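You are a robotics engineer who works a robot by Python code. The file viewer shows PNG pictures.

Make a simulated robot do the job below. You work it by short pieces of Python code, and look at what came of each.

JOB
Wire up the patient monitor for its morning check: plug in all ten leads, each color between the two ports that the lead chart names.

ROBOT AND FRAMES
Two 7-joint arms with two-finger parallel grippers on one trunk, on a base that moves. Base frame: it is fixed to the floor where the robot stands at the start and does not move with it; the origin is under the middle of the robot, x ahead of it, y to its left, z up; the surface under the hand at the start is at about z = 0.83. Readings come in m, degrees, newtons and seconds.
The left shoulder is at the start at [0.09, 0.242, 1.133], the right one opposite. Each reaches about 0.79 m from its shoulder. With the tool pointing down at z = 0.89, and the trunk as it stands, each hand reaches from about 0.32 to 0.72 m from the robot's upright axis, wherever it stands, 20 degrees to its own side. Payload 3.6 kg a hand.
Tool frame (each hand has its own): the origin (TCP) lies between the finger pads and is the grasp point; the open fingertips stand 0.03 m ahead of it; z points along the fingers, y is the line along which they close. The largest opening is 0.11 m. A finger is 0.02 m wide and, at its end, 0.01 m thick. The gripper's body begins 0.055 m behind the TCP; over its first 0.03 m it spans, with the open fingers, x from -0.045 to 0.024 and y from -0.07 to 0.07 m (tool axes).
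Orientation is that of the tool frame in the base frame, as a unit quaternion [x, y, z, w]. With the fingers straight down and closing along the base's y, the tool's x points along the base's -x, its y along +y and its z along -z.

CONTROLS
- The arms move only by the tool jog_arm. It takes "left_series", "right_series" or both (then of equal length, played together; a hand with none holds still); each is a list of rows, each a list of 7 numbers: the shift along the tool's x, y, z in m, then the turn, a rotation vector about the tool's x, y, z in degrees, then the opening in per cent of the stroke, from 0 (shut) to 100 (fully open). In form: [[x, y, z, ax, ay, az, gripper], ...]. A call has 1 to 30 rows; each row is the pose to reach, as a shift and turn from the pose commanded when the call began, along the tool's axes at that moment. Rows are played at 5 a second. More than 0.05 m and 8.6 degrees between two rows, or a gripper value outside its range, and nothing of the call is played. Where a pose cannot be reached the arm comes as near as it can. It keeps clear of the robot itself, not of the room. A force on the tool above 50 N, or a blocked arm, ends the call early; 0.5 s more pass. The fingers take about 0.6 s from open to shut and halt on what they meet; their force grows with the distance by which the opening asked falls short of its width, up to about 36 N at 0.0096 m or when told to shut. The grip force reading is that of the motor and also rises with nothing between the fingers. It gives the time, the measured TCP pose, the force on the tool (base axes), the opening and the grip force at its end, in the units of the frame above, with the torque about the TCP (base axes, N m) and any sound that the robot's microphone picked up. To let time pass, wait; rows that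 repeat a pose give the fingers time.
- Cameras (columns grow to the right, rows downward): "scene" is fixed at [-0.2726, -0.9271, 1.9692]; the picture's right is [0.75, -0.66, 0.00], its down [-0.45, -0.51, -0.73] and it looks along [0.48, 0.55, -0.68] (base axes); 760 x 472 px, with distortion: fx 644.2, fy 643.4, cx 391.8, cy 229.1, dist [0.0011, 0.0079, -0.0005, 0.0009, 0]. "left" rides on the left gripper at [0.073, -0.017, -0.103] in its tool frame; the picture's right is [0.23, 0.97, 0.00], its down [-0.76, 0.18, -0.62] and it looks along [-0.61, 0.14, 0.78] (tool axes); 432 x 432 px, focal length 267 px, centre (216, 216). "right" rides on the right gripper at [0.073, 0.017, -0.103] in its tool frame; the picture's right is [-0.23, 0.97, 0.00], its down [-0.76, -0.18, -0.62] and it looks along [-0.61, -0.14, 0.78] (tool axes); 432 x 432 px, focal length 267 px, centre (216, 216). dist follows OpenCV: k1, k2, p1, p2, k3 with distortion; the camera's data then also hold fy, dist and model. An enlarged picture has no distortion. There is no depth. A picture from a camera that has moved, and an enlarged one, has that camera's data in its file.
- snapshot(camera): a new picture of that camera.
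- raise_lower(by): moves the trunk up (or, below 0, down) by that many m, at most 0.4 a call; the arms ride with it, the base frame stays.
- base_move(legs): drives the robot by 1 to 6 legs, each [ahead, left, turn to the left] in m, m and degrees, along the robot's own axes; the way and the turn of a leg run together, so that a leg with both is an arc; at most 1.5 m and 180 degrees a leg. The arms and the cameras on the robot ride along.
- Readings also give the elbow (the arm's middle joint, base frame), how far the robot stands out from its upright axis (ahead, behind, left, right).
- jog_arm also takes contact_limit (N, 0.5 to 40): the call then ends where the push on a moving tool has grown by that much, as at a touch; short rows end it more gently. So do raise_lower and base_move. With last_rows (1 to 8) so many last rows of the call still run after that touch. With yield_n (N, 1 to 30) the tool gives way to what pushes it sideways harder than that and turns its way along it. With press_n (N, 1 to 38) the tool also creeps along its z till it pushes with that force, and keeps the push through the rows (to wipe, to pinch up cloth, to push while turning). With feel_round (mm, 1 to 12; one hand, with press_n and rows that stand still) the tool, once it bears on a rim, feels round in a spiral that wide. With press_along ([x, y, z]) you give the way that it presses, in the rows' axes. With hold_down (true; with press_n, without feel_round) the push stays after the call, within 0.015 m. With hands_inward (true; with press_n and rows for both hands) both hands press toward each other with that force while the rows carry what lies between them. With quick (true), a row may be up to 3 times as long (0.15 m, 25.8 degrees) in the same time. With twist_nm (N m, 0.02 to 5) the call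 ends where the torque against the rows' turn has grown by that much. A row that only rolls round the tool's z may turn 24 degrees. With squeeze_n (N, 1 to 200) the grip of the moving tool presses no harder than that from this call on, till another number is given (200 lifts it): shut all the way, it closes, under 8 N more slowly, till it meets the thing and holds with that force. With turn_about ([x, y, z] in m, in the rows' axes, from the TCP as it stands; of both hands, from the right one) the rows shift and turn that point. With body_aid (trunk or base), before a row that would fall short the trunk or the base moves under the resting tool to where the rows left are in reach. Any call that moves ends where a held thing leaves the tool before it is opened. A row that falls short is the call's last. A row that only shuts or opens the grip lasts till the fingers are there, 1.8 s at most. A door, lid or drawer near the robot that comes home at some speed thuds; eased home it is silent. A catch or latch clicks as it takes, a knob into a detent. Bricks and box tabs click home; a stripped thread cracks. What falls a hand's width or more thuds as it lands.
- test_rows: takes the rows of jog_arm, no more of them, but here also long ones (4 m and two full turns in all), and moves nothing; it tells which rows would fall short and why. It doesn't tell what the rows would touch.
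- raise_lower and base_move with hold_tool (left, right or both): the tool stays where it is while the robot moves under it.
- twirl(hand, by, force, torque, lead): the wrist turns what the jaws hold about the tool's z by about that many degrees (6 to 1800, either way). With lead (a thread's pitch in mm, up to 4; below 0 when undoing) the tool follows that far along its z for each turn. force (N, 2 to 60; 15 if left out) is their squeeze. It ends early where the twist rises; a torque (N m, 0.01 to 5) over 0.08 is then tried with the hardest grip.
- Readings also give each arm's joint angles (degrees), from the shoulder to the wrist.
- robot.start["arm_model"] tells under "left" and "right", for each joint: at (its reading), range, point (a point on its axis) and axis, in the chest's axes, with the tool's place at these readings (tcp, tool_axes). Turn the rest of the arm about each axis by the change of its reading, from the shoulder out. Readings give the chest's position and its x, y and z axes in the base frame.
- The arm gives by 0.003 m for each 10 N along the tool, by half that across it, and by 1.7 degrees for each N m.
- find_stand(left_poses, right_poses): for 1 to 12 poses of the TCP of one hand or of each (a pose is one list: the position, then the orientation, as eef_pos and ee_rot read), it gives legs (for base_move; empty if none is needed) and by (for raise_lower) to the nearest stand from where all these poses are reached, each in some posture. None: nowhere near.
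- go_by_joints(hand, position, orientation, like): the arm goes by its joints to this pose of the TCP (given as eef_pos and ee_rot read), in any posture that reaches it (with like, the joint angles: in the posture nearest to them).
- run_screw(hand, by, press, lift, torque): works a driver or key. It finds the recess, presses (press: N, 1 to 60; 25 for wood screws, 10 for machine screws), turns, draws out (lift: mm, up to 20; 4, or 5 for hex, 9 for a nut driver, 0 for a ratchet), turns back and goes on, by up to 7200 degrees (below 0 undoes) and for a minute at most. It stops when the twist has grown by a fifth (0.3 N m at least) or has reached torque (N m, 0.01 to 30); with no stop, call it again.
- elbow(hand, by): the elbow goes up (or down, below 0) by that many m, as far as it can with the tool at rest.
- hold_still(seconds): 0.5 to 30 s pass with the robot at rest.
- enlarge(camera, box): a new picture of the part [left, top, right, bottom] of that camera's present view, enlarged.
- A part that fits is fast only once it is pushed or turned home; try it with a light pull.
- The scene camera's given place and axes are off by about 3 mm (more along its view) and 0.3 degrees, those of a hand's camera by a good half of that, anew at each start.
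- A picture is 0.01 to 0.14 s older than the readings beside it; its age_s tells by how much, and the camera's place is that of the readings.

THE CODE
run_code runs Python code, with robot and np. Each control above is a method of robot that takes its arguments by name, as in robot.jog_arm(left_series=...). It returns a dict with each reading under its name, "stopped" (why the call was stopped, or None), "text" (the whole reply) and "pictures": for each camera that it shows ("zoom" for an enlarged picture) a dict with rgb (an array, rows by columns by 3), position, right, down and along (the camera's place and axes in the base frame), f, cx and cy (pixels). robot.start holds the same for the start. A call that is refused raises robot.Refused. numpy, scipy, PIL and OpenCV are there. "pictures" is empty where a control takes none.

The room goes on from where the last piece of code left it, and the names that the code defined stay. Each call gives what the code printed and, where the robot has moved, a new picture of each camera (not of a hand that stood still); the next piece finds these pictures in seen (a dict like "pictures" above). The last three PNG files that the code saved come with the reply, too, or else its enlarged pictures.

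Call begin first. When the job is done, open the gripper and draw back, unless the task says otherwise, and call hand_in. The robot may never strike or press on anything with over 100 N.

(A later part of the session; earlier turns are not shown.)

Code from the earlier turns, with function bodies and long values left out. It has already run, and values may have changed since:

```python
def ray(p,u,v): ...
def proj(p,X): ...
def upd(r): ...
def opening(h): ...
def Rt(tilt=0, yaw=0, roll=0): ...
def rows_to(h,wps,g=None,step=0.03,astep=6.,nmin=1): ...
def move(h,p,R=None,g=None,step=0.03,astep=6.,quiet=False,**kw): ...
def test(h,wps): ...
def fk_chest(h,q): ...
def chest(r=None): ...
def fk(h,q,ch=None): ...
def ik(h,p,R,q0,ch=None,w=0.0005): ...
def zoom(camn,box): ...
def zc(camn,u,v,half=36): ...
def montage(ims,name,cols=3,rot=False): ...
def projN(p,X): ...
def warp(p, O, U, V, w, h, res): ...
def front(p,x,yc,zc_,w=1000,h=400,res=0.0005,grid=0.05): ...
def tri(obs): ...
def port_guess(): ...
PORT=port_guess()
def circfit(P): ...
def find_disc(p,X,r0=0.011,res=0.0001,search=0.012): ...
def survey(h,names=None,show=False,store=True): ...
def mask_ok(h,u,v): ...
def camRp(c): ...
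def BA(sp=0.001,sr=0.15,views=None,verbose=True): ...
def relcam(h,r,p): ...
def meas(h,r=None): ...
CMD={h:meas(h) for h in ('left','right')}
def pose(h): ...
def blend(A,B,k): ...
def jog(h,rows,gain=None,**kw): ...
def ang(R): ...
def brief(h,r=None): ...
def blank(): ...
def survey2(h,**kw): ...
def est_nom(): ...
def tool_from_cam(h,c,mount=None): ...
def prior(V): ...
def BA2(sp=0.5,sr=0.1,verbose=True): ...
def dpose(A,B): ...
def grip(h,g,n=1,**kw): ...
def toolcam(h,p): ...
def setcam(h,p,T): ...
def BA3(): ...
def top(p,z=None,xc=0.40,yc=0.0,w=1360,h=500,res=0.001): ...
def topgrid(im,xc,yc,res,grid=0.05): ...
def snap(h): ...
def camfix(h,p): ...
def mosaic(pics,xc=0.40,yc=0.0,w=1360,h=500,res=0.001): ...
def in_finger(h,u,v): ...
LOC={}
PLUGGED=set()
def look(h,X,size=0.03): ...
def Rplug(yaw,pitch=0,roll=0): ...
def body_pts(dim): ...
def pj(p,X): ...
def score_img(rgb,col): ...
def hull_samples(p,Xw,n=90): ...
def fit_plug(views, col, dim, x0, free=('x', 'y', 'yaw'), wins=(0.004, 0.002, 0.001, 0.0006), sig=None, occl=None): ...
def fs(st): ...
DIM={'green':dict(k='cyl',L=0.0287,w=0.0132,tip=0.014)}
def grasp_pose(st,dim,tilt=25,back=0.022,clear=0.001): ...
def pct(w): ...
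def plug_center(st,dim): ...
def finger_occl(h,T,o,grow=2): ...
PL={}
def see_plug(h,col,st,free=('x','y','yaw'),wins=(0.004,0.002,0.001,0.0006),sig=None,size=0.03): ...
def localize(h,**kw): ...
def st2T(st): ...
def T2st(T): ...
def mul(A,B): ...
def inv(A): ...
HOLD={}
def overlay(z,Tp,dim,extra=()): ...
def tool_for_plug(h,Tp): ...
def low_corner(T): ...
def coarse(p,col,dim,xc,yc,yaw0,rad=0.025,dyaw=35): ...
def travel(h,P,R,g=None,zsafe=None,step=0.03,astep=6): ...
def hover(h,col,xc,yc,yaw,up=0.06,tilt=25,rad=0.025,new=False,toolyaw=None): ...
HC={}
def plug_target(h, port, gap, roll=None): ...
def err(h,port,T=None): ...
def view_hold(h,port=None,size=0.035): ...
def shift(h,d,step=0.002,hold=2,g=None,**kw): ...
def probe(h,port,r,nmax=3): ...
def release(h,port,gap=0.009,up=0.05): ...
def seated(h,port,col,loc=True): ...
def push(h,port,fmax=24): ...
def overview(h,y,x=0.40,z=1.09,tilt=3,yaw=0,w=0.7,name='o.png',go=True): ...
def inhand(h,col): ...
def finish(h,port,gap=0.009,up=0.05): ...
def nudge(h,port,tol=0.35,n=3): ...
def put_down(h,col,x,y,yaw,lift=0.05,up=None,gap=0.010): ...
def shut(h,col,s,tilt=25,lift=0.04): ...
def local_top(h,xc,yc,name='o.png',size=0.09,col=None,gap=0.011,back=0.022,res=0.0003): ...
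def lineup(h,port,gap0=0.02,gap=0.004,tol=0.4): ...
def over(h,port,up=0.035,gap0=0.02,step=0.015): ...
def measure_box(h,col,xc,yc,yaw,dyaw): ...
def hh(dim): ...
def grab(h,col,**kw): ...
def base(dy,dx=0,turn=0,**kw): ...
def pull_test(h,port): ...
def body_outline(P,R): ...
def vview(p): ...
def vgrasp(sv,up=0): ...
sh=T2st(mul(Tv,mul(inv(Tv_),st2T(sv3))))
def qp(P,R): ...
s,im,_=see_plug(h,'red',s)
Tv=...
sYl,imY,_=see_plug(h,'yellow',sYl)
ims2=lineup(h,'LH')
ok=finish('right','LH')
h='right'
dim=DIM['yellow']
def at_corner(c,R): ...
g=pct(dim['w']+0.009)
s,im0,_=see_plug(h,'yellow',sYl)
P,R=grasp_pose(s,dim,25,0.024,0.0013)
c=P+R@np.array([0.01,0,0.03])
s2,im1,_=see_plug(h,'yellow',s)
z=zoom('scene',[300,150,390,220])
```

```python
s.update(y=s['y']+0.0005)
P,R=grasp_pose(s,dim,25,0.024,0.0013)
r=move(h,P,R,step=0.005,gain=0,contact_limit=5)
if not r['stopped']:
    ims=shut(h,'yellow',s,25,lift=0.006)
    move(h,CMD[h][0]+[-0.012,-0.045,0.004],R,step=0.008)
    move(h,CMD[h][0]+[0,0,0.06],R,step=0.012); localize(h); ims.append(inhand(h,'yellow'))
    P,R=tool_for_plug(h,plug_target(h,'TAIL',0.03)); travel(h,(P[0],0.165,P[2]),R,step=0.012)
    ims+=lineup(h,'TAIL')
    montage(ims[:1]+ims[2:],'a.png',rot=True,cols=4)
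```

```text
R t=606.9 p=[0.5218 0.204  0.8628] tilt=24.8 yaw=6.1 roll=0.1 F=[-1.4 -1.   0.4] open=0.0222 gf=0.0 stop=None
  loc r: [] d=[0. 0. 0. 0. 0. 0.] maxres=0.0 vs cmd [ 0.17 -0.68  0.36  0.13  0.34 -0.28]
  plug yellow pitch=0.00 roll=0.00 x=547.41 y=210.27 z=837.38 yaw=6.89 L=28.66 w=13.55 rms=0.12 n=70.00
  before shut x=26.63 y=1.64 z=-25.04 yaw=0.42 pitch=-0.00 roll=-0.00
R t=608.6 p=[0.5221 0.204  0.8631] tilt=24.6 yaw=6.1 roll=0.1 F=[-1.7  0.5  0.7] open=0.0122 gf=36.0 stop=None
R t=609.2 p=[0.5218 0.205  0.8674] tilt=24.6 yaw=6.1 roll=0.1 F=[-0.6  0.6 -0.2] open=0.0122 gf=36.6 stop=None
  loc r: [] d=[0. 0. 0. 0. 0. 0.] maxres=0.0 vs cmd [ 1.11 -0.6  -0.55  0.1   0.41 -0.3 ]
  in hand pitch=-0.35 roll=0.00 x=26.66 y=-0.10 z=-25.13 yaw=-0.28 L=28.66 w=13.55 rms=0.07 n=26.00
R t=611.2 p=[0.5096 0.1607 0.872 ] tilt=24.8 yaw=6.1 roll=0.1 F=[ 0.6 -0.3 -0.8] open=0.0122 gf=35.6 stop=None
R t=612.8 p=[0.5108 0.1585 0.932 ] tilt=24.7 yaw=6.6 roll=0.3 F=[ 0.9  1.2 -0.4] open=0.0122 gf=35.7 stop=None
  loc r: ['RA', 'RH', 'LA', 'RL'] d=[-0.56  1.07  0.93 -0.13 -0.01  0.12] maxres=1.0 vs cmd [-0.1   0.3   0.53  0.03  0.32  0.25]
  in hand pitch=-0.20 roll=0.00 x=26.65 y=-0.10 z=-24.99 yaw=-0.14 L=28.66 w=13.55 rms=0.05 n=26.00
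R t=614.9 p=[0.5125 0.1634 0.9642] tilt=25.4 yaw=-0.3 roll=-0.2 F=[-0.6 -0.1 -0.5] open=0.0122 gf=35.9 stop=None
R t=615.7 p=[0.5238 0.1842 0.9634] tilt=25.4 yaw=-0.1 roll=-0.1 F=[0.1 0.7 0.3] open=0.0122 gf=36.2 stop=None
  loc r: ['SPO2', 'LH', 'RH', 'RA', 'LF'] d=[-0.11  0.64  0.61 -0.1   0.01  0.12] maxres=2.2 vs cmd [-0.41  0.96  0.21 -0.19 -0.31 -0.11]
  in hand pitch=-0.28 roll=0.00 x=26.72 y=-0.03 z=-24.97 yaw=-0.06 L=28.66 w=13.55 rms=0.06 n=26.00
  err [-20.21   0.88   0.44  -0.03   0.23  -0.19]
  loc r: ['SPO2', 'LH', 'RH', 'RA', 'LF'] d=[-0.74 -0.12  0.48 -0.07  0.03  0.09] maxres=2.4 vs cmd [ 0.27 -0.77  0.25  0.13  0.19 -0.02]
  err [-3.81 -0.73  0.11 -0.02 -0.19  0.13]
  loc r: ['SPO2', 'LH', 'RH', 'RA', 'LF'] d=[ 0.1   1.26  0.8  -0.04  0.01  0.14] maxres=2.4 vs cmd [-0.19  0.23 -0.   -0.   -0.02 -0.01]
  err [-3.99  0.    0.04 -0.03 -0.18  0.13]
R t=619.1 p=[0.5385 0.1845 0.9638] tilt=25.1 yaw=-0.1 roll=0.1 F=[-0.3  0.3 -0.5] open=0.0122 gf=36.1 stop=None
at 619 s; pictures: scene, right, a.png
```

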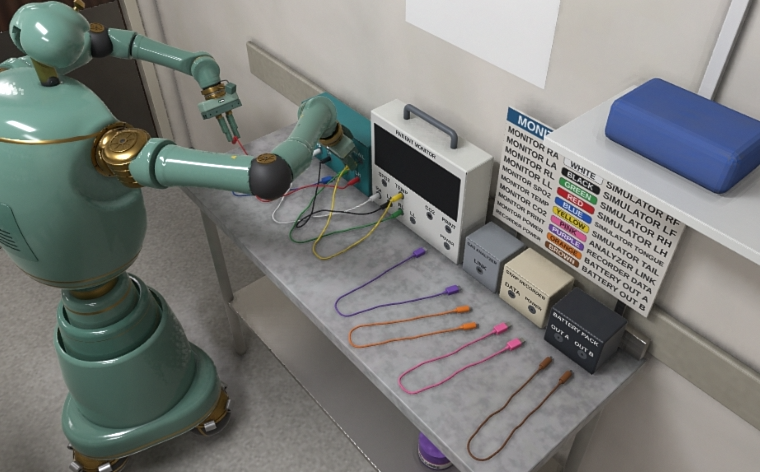

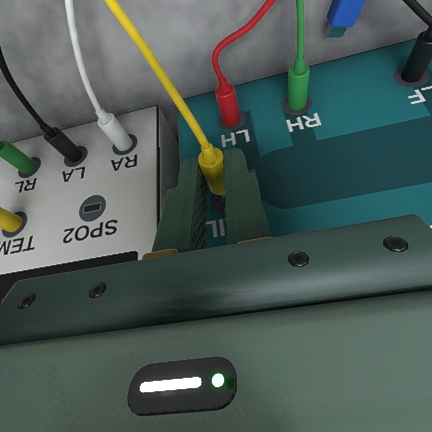

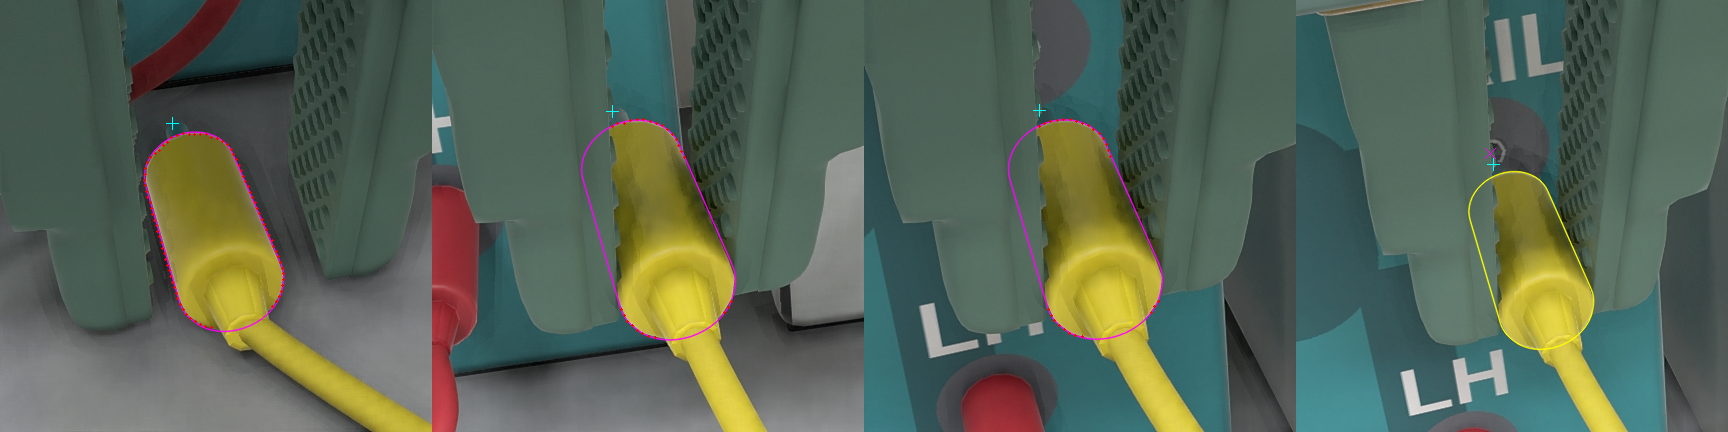

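```python
ok=finish('right','TAIL')
if ok:
    travel('right',(0.47,0.25,1.06),Rt(15,8),g=100)
    p=overview('right',0.33,x=0.39,z=1.12,tilt=5,yaw=10)
```

```text
F [-4.2, 0.6, 0.8] cmd 4.0 true [ 3.07  0.3   0.98  0.14 -0.35  0.21] 3 None
  F [-3.1, 0.8, 1.0] cmd 6.0 true [ 5.29  0.44  0.91  0.06 -0.24  0.11] 3 None
  F [-6.2, 0.7, 2.5] cmd 9.0 true [ 7.02  0.38  0.95  0.06 -0.3   0.18] 3 None
  F [-8.3, 0.1, 0.1] cmd 11.0 true [ 7.6   0.41  0.97 -0.1  -0.6   0.11] 3 None
  F [-10.0, -0.5, 0.4] cmd 13.0 true [ 8.57  0.32  0.98 -0.07 -0.87  0.19] 3 None
  F [-8.3, -0.7, 0.7] cmd 15.0 true [11.32  0.42  0.96 -0.13 -0.75  0.14] 3 None
  > heard: snap
  F [-10.3, -0.4, 3.0] cmd 17.0 true [12.91  0.45  0.97 -0.06 -0.67  0.16] 3 None
  F [-13.7, 0.0, 1.7] cmd 19.0 true [13.02  0.36  0.93  0.03 -1.05  0.21] 3 None
depth 13.02 F 13.7 snap True
  F [-2.6, -0.6, 0.6] cmd 13.32 true [12.86  0.36  1.06  0.06 -0.37  0.16] 3 None
  F [3.1, -0.3, 1.5] cmd 11.32 true [12.83  0.48  1.04  0.02  0.    0.06] 3 None
  F [-9.3, 0.4, 2.2] cmd 17.82 true [12.93  0.39  0.97  0.02 -0.71  0.2 ] 3 None
  F [-3.0, 0.3, 1.8] cmd 13.82 true [12.91  0.41  0.98  0.06 -0.41  0.17] 3 None
pull ok True
R t=633.1 p=[0.5568 0.1855 0.9639] tilt=25.3 yaw=-0.0 roll=-0.1 F=[-0.3  0.   0.7] open=0.0219 gf=0.0 stop=None
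R t=635.1 p=[0.5367 0.185  1.013 ] tilt=25.3 yaw=-0.0 roll=-0.1 F=[-0.8  0.   0.3] open=0.0219 gf=0.1 stop=None
  loc r: ['SPO2', 'TAIL', 'LH', 'RH', 'RA'] d=[-0.55  0.46  0.47 -0.07 -0.04  0.2 ] maxres=1.8 vs cmd [ 0.19  0.37 -0.48 -0.28 -0.2   0.15]
  seated TAIL yellow front-port mm [0.74 0.11 0.  ] pitch=1.26 roll=0.00 x=584.62 y=185.48 z=939.66 yaw=0.27 L=28.66 w=13.55 rms=0.06 n=80.00
R t=636.9 p=[0.4717 0.2483 1.0602] tilt=15.2 yaw=7.9 roll=0.2 F=[0.  0.5 0.1] open=0.1100 gf=0.2 stop=None
R t=638.5 p=[0.3909 0.3286 1.1202] tilt=4.8 yaw=9.9 roll=-0.1 F=[ 0.3 -0.3  0.4] open=0.1100 gf=0.1 stop=None
at 639 s; pictures: scene, right, a.png, o.png
```

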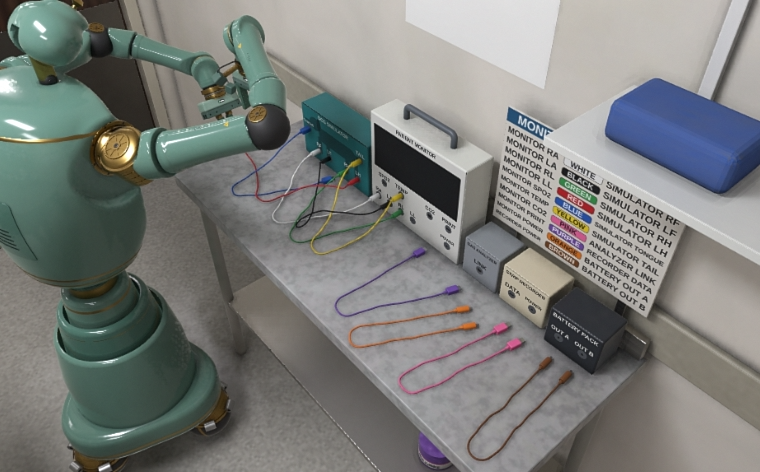

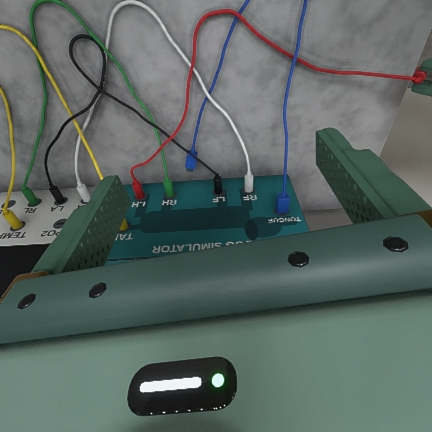

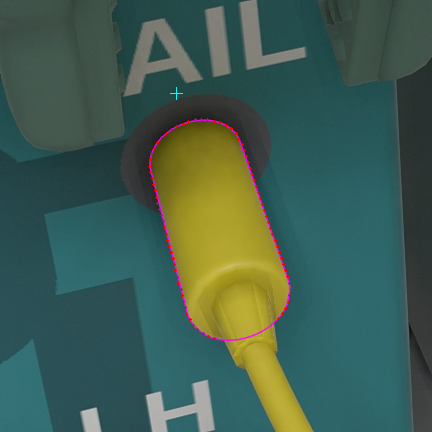

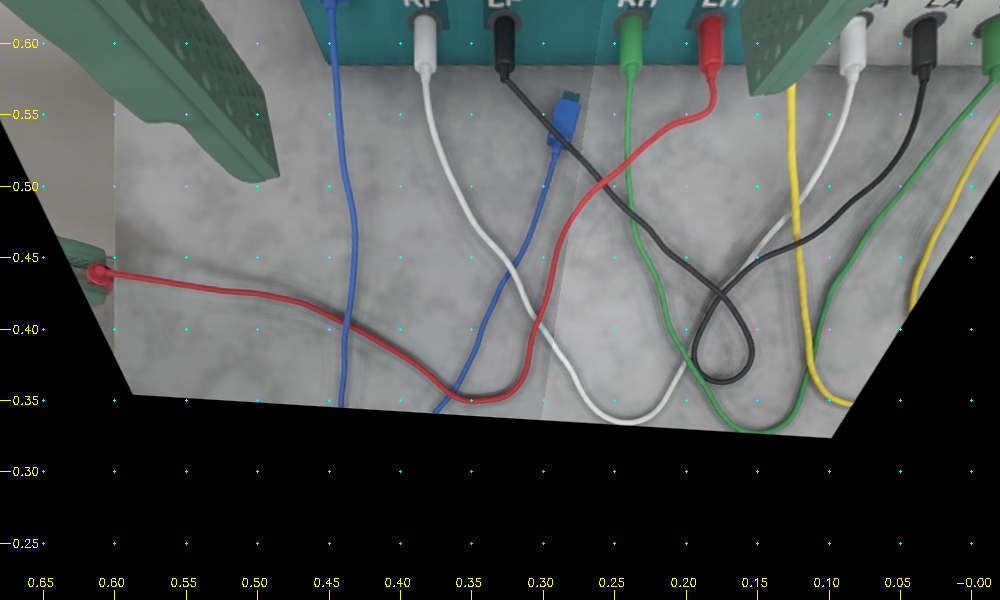

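```python
travel('left',(0.57,0.625,0.90),Rt(-30,90),step=0.012)
h='right'; dim=DIM['blue']
sT=dict(x=PORT['TONGUE'][0]+0.0005,y=PORT['TONGUE'][1],z=PORT['TONGUE'][2],yaw=0,pitch=0,roll=0)
Tv=(np.zeros(3),Rt(25)); sh=dict(x=0.0255,y=-0.00025,z=-0.0248,yaw=0,pitch=0,roll=0); HOLD[h]=mul(inv(Tv),st2T(sh)); HC[h]=dict(col='blue',tilt=25,st=sh)
P,R=tool_for_plug(h,st2T(sT))
travel(h,P+[-0.025,0,0.06],R,g=pct(dim['w']+0.012)); localize(h)
im=seated(h,'TONGUE','blue',loc=False); montage([im],'a.png',rot=True)
```

```text
REACH: left hand would fall short: row 3, 4 (row 3: the arm is stretched; short by 0.025 m and 0.0 degrees; the last pose is in reach with the trunk moved by -0.15 m; with body_aid the robot looks for a place from which the rows are in reach)
Traceback (most recent call last):
  File "code87", line 2, in <module>
    travel('left',(0.57,0.625,0.90),Rt(-30,90),step=0.012)
    ~~~~~~^^^^^^^^^^^^^^^^^^^^^^^^^^^^^^^^^^^^^^^^^^^^^^^^
  File "code27", line 18, in travel
    if 'every' not in tx: print('REACH:',tx); raise RuntimeError('reach')
                                              ^^^^^^^^^^^^^^^^^^^^^^^^^^^
RuntimeError: reach
at 639 s; pictures: scene
```

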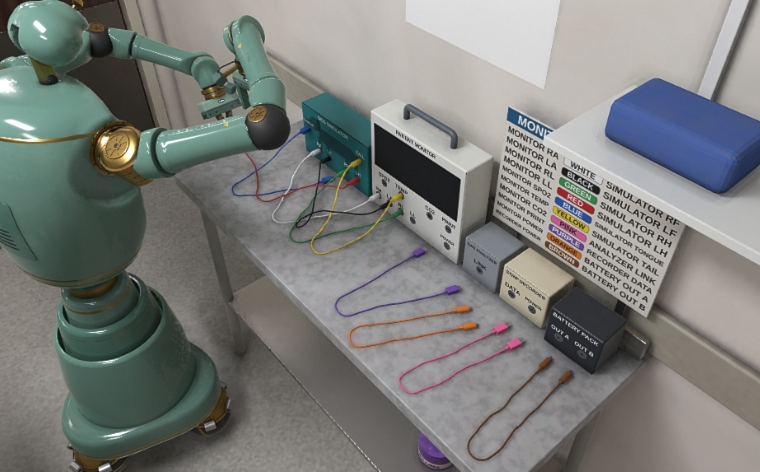

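```python
for tg in [((0.56,0.635,0.93),Rt(-30,105)),((0.545,0.635,0.93),Rt(-30,100)),((0.53,0.635,0.93),Rt(-30,90))]:
    if 'every' in test('left',[tg]): break
travel('left',*tg,step=0.012)
h='right'; dim=DIM['blue']
sT=dict(x=PORT['TONGUE'][0]+0.0005,y=PORT['TONGUE'][1],z=PORT['TONGUE'][2],yaw=0,pitch=0,roll=0)
Tv=(np.zeros(3),Rt(25)); sh=dict(x=0.0255,y=-0.00025,z=-0.0248,yaw=0,pitch=0,roll=0); HOLD[h]=mul(inv(Tv),st2T(sh)); HC[h]=dict(col='blue',tilt=25,st=sh)
P,R=tool_for_plug(h,st2T(sT))
travel(h,P+[-0.025,0,0.06],R,g=pct(dim['w']+0.012)); localize(h)
im=seated(h,'TONGUE','blue',loc=False); montage([im],'a.png',rot=True)
```

```text
REACH: left hand would fall short: row 3 (row 3: the arm is stretched; short by 0.02 m and 0.0 degrees; the last pose is in reach with the trunk moved by -0.05 m; with body_aid the robot looks for a place from which the rows are in reach)
Traceback (most recent call last):
  File "code88", line 4, in <module>
    travel('left',*tg,step=0.012)
    ~~~~~~^^^^^^^^^^^^^^^^^^^^^^^
  File "code27", line 18, in travel
    if 'every' not in tx: print('REACH:',tx); raise RuntimeError('reach')
                                              ^^^^^^^^^^^^^^^^^^^^^^^^^^^
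RuntimeError: reach
at 639 s; pictures: scene
```

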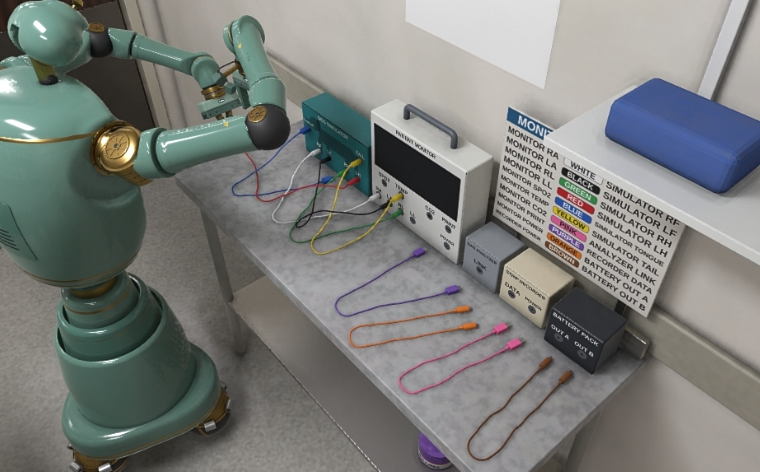

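```python
r=upd(robot.base_move(legs=[[0,0,-15.8]],hold_tool='left')); print(r['stopped'],r['robot x, y, heading']); upd(robot.hold_still(seconds=0.5))
for k in ('left','right'): CMD[k]=meas(k); brief(k)
for tg in [((0.57,0.635,0.92),Rt(-30,90)),((0.55,0.635,0.92),Rt(-30,90)),((0.53,0.635,0.93),Rt(-30,90))]:
    if 'every' in test('left',[tg]): break
travel('left',*tg,step=0.012)
h='right'; dim=DIM['blue']
sT=dict(x=PORT['TONGUE'][0]+0.0005,y=PORT['TONGUE'][1],z=PORT['TONGUE'][2],yaw=0,pitch=0,roll=0)
Tv=(np.zeros(3),Rt(25)); sh=dict(x=0.0255,y=-0.00025,z=-0.0248,yaw=0,pitch=0,roll=0); HOLD[h]=mul(inv(Tv),st2T(sh)); HC[h]=dict(col='blue',tilt=25,st=sh)
P,R=tool_for_plug(h,st2T(sT))
travel(h,P+[-0.025,0,0.06],R,g=pct(dim['w']+0.012)); localize(h)
print(test(h,[(P,R),((0.42,0.46,0.96),Rt(25,5)),((0.45,0.52,0.90),Rt(25,15)),((0.45,0.52,0.862),Rt(25,15))]))
im=seated(h,'TONGUE','blue',loc=False); montage([im],'a.png',rot=True)
```

```text
None [-0.0969, 0.4879, 0.2]
L t=642.2 p=[0.4196 0.5948 0.8997] tilt=-30.3 yaw=89.7 roll=0.2 F=[-0.8  0.6 -0.8] open=0.0122 gf=36.2 stop=None
R t=642.2 p=[0.3296 0.2024 1.1202] tilt=4.9 yaw=-5.9 roll=-0.1 F=[-0.3  0.9  0.1] open=0.1100 gf=0.0 stop=None
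L t=645.5 p=[0.571  0.6355 0.9212] tilt=-29.9 yaw=90.2 roll=-0.0 F=[ 0.5 -0.4 -0.7] open=0.0122 gf=36.0 stop=None
R t=648.7 p=[0.5342 0.4225 1.0101] tilt=25.0 yaw=-0.3 roll=0.3 F=[0.4 0.7 0. ] open=0.0288 gf=0.1 stop=None
  loc r: ['TONGUE', 'RF', 'LF', 'RH'] d=[-0.73  1.14  0.5  -0.02  0.02 -0.05] maxres=1.0 vs cmd [ 0.01  1.41  0.38  0.15  0.08 -0.35]
every row is in reach
  seated TONGUE blue front-port mm [-0.52 -0.    0.  ] pitch=-1.06 roll=0.00 x=583.19 y=422.23 z=924.69 yaw=0.16 L=27.50 w=16.50 h=12.70 rms=0.08 n=63.00
at 649 s; pictures: scene, right, left, a.png
```

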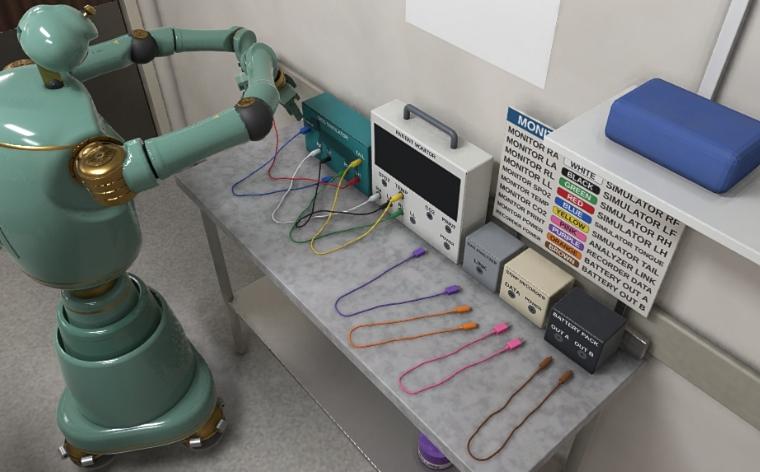

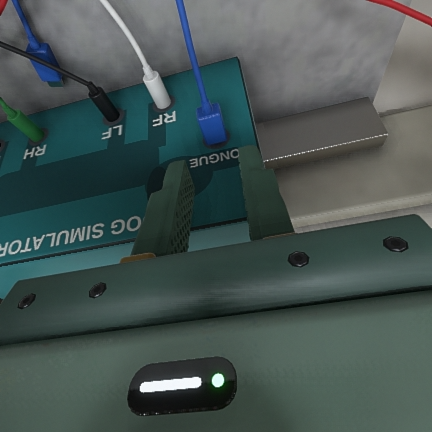

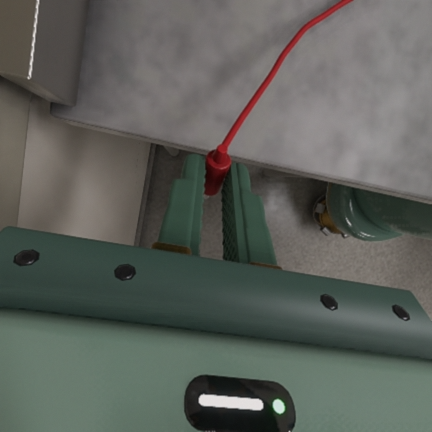

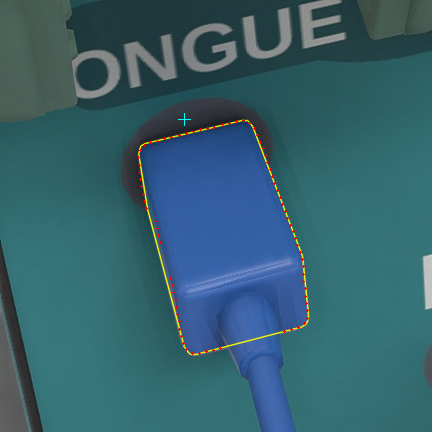

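```python
sT['x']=PORT['TONGUE'][0]
P,R=tool_for_plug(h,st2T(sT))
move(h,P-R[:,2]*0.02,R,step=0.012,gain=0,quiet=True); localize(h)
r=move(h,P,R,step=0.006,gain=0,contact_limit=4); localize(h); print(err(h,'TONGUE'))
e=err(h,'TONGUE')
if not r['stopped'] and abs(e[1])<1.2:
    grip(h,0,3); brief(h); localize(h,setcmd=False); im=inhand(h,'blue'); print(err(h,'TONGUE',LOC[h]['T']))
    for k in range(12):
        r=shift(h,(-0.002,0,0),step=0.001,contact_limit=15); e=probe(h,'TONGUE',r)
        if r['stopped'] or r[h+'_force'][0]>24 or e[0]<-3: break
    montage([im,view_hold(h,'TONGUE')],'a.png',rot=True)
```

```text
loc r: ['RF', 'LF', 'RH'] d=[-0.58  1.83  0.45 -0.02  0.02 -0.04] maxres=1.1 vs cmd [-0.4  -0.75 -0.29 -0.06 -0.22  0.08]
R t=652.2 p=[0.5578 0.42   0.9493] tilt=25.1 yaw=0.1 roll=-0.0 F=[-0.6  0.1 -0.5] open=0.0288 gf=0.0 stop=None
  loc r: ['RF', 'LF'] d=[-0.07  1.41  0.05  0.03  0.   -0.  ] maxres=0.9 vs cmd [ 0.14 -0.06  0.02 -0.04 -0.17  0.11]
[ 9.71 -0.01  0.12  0.11  0.17 -0.04]
R t=653.7 p=[0.5587 0.4202 0.9497] tilt=25.0 yaw=0.1 roll=0.1 F=[-1.9 -0.1  1.9] open=0.0159 gf=35.3 stop=None
  loc r: ['RF', 'LF'] d=[-1.01  1.89 -0.15  0.02  0.03 -0.03] maxres=1.5 vs cmd [ 0.06 -0.24 -0.14  0.14  0.22 -0.02]
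  in hand pitch=-0.74 roll=0.00 x=25.73 y=-0.26 z=-25.63 yaw=0.13 L=27.50 w=16.50 h=12.70 rms=0.05 n=30.00
[ 9.9  -0.19 -1.11  0.22 -0.79  0.1 ]
  F [2.8, 0.0, 2.4] cmd 7.94 true [ 9.79 -0.13 -0.92  0.27 -0.67  0.15] 2 None
  F [7.7, -0.7, 0.9] cmd 5.94 true [ 9.59 -0.1  -0.77  0.26 -0.36  0.09] 2 None
  F [9.8, 0.8, 1.2] cmd 3.94 true [ 7.4   0.01 -0.94  0.3  -0.3   0.09] 2 None
  > heard: pop
  F [-0.9, 0.1, 1.6] cmd 1.94 true [ 1.58  0.66 -0.97  0.32 -0.86  0.09] 2 None
  F [-0.7, 0.7, 0.5] cmd -0.06 true [ 0.47  0.55 -0.65  0.29 -0.88  0.16] 2 None
  F [0.2, 0.1, 0.5] cmd -2.06 true [-1.28 -0.13 -1.27  0.31 -0.84  0.12] 2 None
  F [-0.1, -0.2, -0.4] cmd -4.06 true [-3.89  0.21 -0.78  0.3  -0.8   0.15] 2 None
at 663 s; pictures: scene, right, a.png
```

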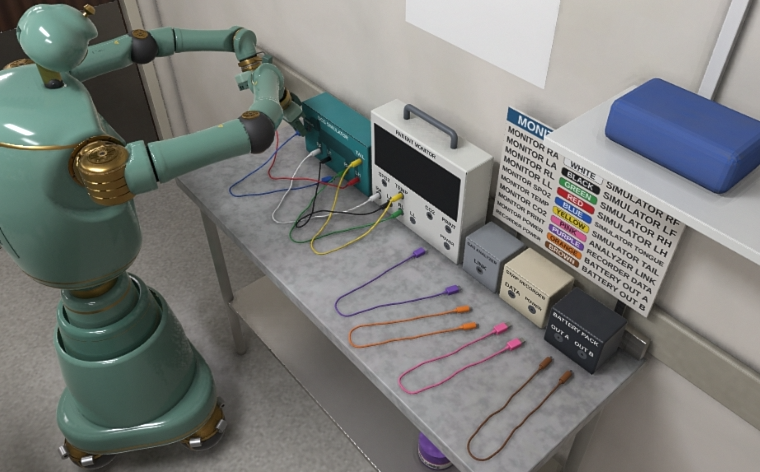

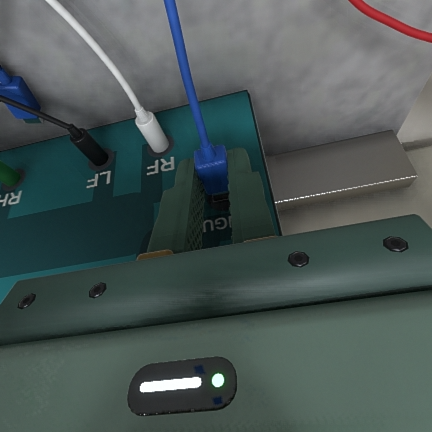

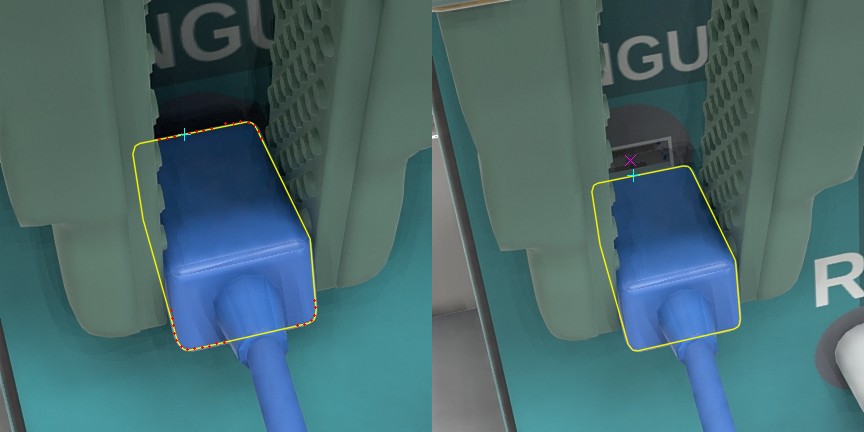

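```python
PLUGGED.discard('TONGUE')
travel(h,(0.47,0.44,0.98),Rt(25,5),step=0.012)
travel(h,(0.41,0.50,0.96),Rt(25,15),step=0.012)
localize(h); local_top(h,0.47,0.50,size=0.11,res=0.0004)
z=zoom('scene',[180,100,360,240]); montage([z],'a.png')
```

```text
R t=664.4 p=[0.4703 0.4386 0.9807] tilt=24.7 yaw=4.8 roll=0.1 F=[ 1.1 -1.  -0.5] open=0.0159 gf=35.6 stop=None
R t=666.4 p=[0.4089 0.4979 0.9615] tilt=24.7 yaw=15.2 roll=-0.0 F=[ 0.5 -0.3 -1.1] open=0.0159 gf=35.9 stop=None
  loc r: ['RF', 'LF'] d=[ 0.    1.97  0.2   0.03 -0.01  0.06] maxres=1.6 vs cmd [-0.07  0.28  1.18 -0.08  0.28  0.13]
at 667 s; pictures: scene, right, o.png, a.png
```

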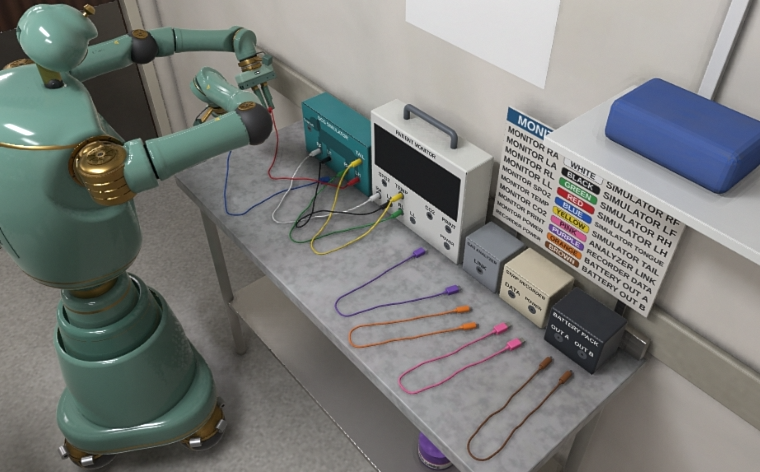

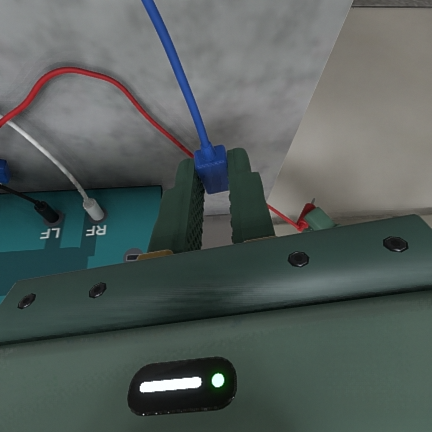

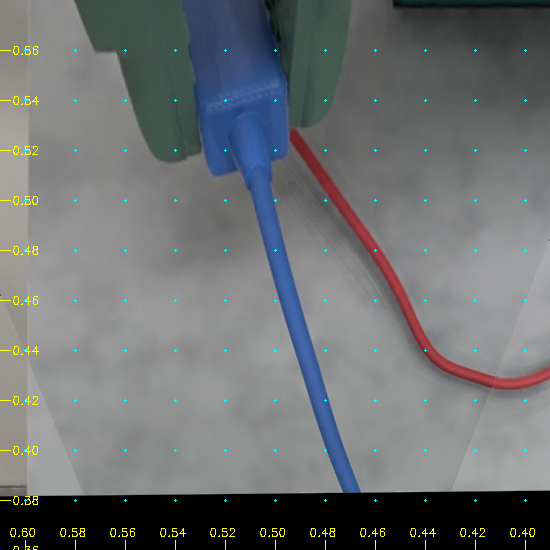

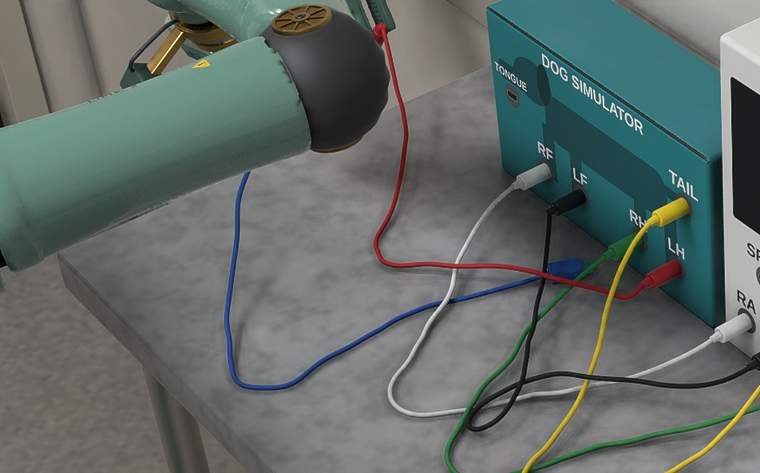

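```python
HOLD[h]=mul(inv(Tv),st2T(dict(HC[h]['st'])))
sUl,im=put_down(h,'blue',0.465,0.513,16,lift=0.06)
montage([im],'a.png',rot=True)
travel(h,(0.38,0.42,1.05),Rt(20,5)); travel(h,(0.36,0.12,1.12),Rt(20,0),g=100)
z=zoom('scene',[180,100,360,240]); montage([z],'b.png')
```

```text
R t=668.1 p=[0.4395 0.5056 0.9601] tilt=25.4 yaw=16.1 roll=0.0 F=[-0.7  0.  -0.2] open=0.0159 gf=35.9 stop=None
  loc r: ['RF', 'LF'] d=[-0.14  1.68  0.53 -0.02 -0.03  0.02] maxres=1.9 vs cmd [ 0.36  0.58 -0.8   0.1  -0.27  0.02]
R t=672.0 p=[0.4396 0.5041 0.8614] tilt=24.5 yaw=16.1 roll=0.1 F=[ 0.1  0.6 -0.3] open=0.0159 gf=35.8 stop=None
R t=674.6 p=[0.4385 0.5044 0.9217] tilt=24.6 yaw=16.2 roll=0.1 F=[-1.1 -0.3  0.3] open=0.0270 gf=0.0 stop=None
  loc r: ['RF', 'LF'] d=[-0.    1.98  0.87 -0.02 -0.04  0.03] maxres=2.1 vs cmd [ 0.13  0.33  0.8  -0.01  0.4   0.11]
  plug blue pitch=0.00 roll=0.00 x=464.15 y=512.80 z=835.60 yaw=17.27 L=27.50 w=16.50 h=12.70 rms=0.09 n=60.00
R t=676.8 p=[0.3783 0.4183 1.0483] tilt=20.2 yaw=4.9 roll=0.2 F=[0.7 0.2 0.5] open=0.0270 gf=0.0 stop=None
R t=679.5 p=[0.3579 0.1187 1.1207] tilt=20.0 yaw=-0.1 roll=0.0 F=[ 0.1 -0.2  0.3] open=0.1099 gf=0.1 stop=None
at 680 s; pictures: scene, right, a.png, b.png
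```

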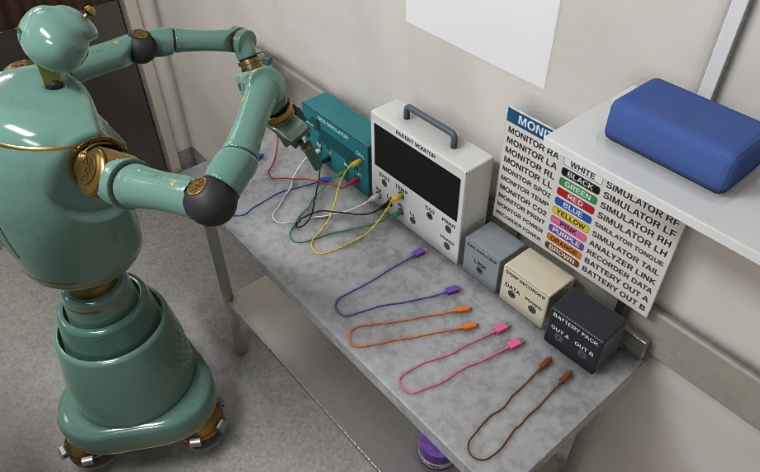

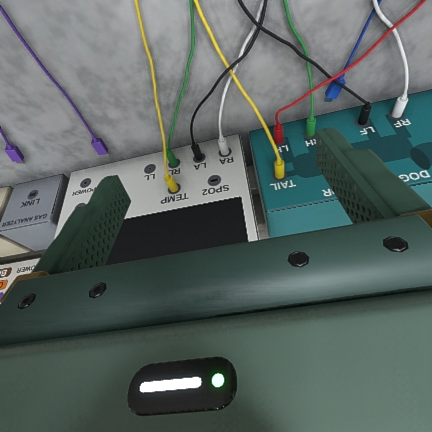

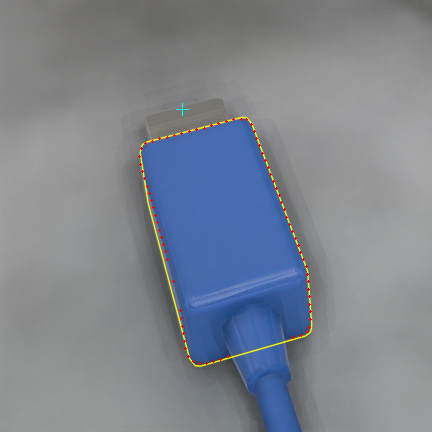

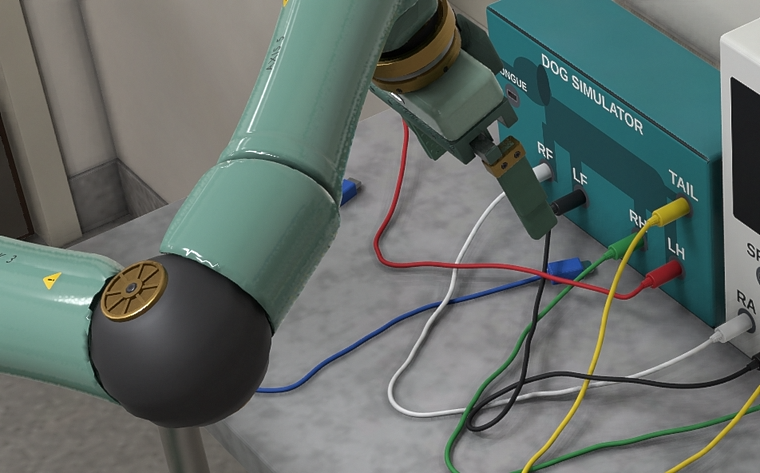

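```python
travel('right',(0.37,0.10,1.05),Rt(20,0))
travel('left',(0.54,0.60,1.02),Rt(0,70),step=0.012,astep=4)
travel('left',(0.46,0.53,1.07),Rt(25,15),step=0.012,astep=4)
base(-0.22,contact_limit=6)
z=zoom('scene',[220,100,440,280]); montage([z],'a.png')
```

```text
R t=680.6 p=[0.3685 0.1007 1.0506] tilt=19.9 yaw=-0.1 roll=-0.1 F=[ 0.  -0.7 -0.6] open=0.1099 gf=0.2 stop=None
L t=683.1 p=[0.5405 0.6009 1.0205] tilt=0.0 yaw=70.0 roll=0.0 F=[-0.7 -0.2 -1.6] open=0.0122 gf=36.2 stop=None
L t=686.6 p=[0.4596 0.5297 1.0715] tilt=25.0 yaw=15.2 roll=0.2 F=[ 0.1 -0.8  0.3] open=0.0123 gf=35.9 stop=None
base [-0.0984, 0.2698, 0.3] None
R t=692.0 p=[ 0.3707 -0.1203  1.0504] tilt=20.1 yaw=-0.0 roll=-0.1 F=[ 0.2 -0.1 -0.5] open=0.1099 gf=0.1 stop=None
L t=692.0 p=[0.4611 0.3097 1.0714] tilt=24.9 yaw=14.9 roll=0.1 F=[-0.1 -0.5  0. ] open=0.0122 gf=35.6 stop=None
at 692 s; pictures: scene, right, left, a.png
```

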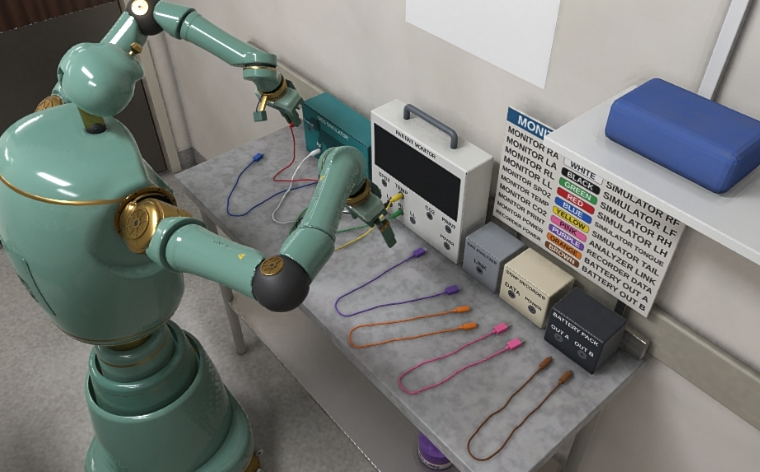

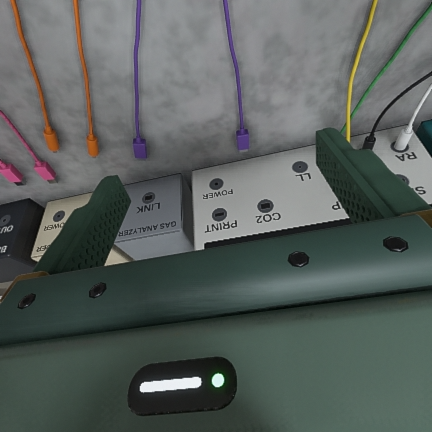

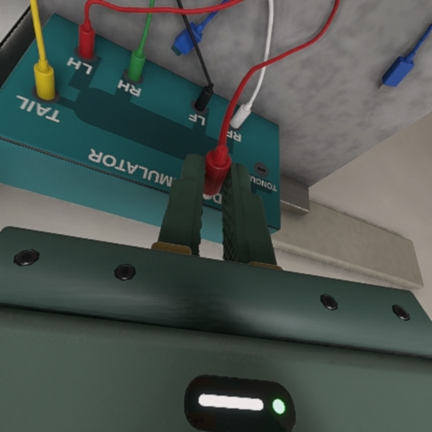

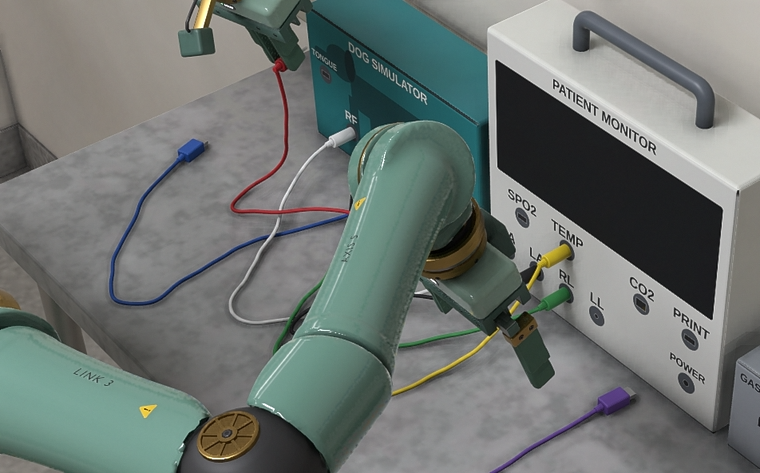

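```python
travel('left',(0.39,0.29,1.08),Rt(20,5),step=0.012,astep=4)
base(-0.27,contact_limit=6)
z=zoom('scene',[240,120,460,300]); montage([z],'a.png')
```

```text
L t=693.8 p=[0.3899 0.2903 1.0798] tilt=20.1 yaw=5.2 roll=0.0 F=[-0.3  0.5  0.3] open=0.0123 gf=36.3 stop=None
base [-0.1003, -0.0085, 0.4] None
R t=700.1 p=[ 0.372  -0.3898  1.0502] tilt=20.1 yaw=0.1 roll=-0.1 F=[0.7 0.7 0.9] open=0.1099 gf=0.0 stop=None
L t=700.1 p=[0.3907 0.0191 1.079 ] tilt=19.9 yaw=5.4 roll=-0.0 F=[-0.2 -0.3 -1.1] open=0.0122 gf=36.6 stop=None
at 700 s; pictures: scene, right, left, a.png
```

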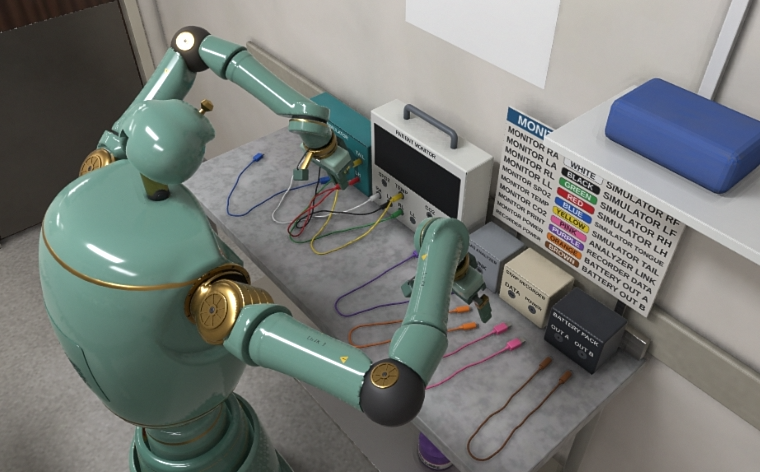

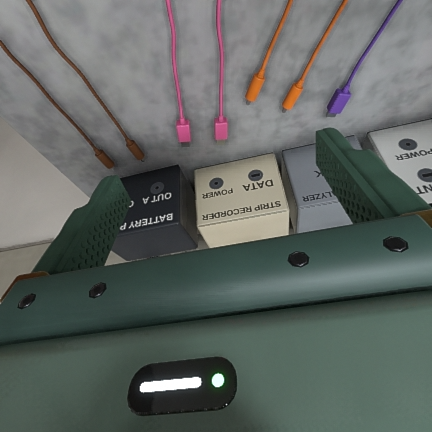

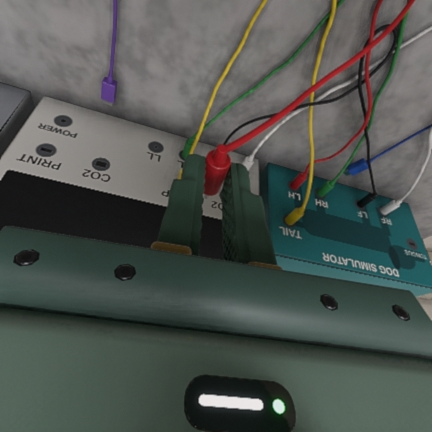

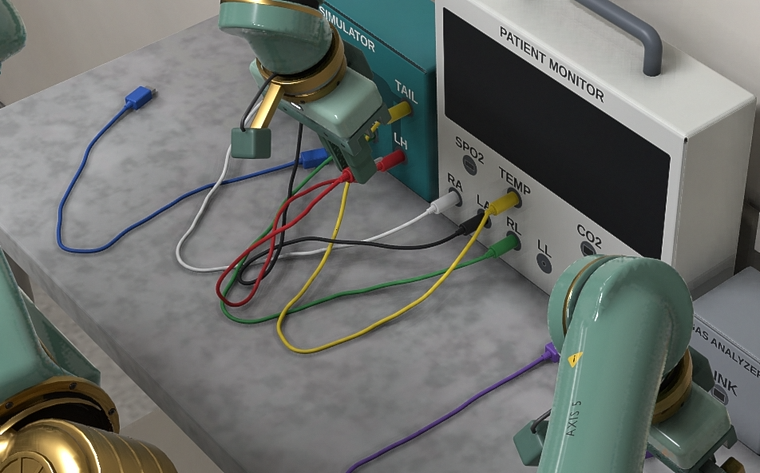

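```python
h='left'
travel(h,(0.41,-0.06,0.99),Rt(25,0),step=0.012,astep=4)
travel(h,(0.47,-0.05,0.915),Rt(25,0),step=0.012,astep=4)
P,R=tool_for_plug(h,plug_target(h,'LL',0.03)); travel(h,P,R,step=0.012)
localize(h); im0=inhand(h,'red')
travel('right',(0.44,-0.27,0.99),Rt(25,25)); travel('right',(0.48,-0.20,0.95),Rt(28,32)); localize('right')
localize(h)
Tp=mul(CMD[h],HOLD[h]); tip=Tp[0]+Tp[1][:,0]*0.014
zs=look('right',tip-Tp[1][:,0]*0.01,0.025)
montage([im0,overlay(zs,Tp,DIM['red']),zs],'a.png',rot=True)
```

```text
L t=702.6 p=[ 0.4091 -0.06    0.991 ] tilt=25.1 yaw=-0.0 roll=-0.2 F=[ 0.3  0.8 -0.7] open=0.0123 gf=35.8 stop=None
L t=704.9 p=[ 0.4703 -0.0493  0.9159] tilt=25.1 yaw=-0.0 roll=-0.2 F=[-0.1  0.2  0.2] open=0.0123 gf=36.6 stop=None
L t=706.2 p=[ 0.5121 -0.0269  0.8994] tilt=25.2 yaw=-0.1 roll=0.2 F=[ 0.4 -0.2 -0.5] open=0.0123 gf=36.2 stop=None
  loc l: ['POWER', 'LA', 'RA'] d=[ 0.29 -0.12 -0.81 -0.04  0.02  0.01] maxres=0.2 vs cmd [ 1.21  0.25  0.27  0.13 -0.06 -0.11]
  in hand pitch=-0.02 roll=0.00 x=27.78 y=0.31 z=-28.23 yaw=0.28 L=28.70 w=13.30 rms=0.06 n=36.00
R t=708.4 p=[ 0.4402 -0.2724  0.991 ] tilt=24.9 yaw=24.7 roll=0.1 F=[-0.6 -0.3  0.7] open=0.1099 gf=0.1 stop=None
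R t=709.7 p=[ 0.4801 -0.1999  0.9512] tilt=27.9 yaw=31.7 roll=0.0 F=[ 0.5 -1.  -0.5] open=0.1099 gf=0.0 stop=None
  loc r: ['LINK', 'POWER', 'LL'] d=[ 0.16 -1.22 -0.53  0.05  0.02  0.05] maxres=1.3 vs cmd [-0.1  -0.77  0.22  0.16 -0.1  -0.13]
  loc l: ['POWER', 'LA', 'RA'] d=[ 0.25 -0.16 -0.76 -0.04  0.02  0.01] maxres=0.2 vs cmd [-0.05 -0.04 -0.01 -0.    0.01 -0.  ]
at 711 s; pictures: scene, right, left, a.png
```

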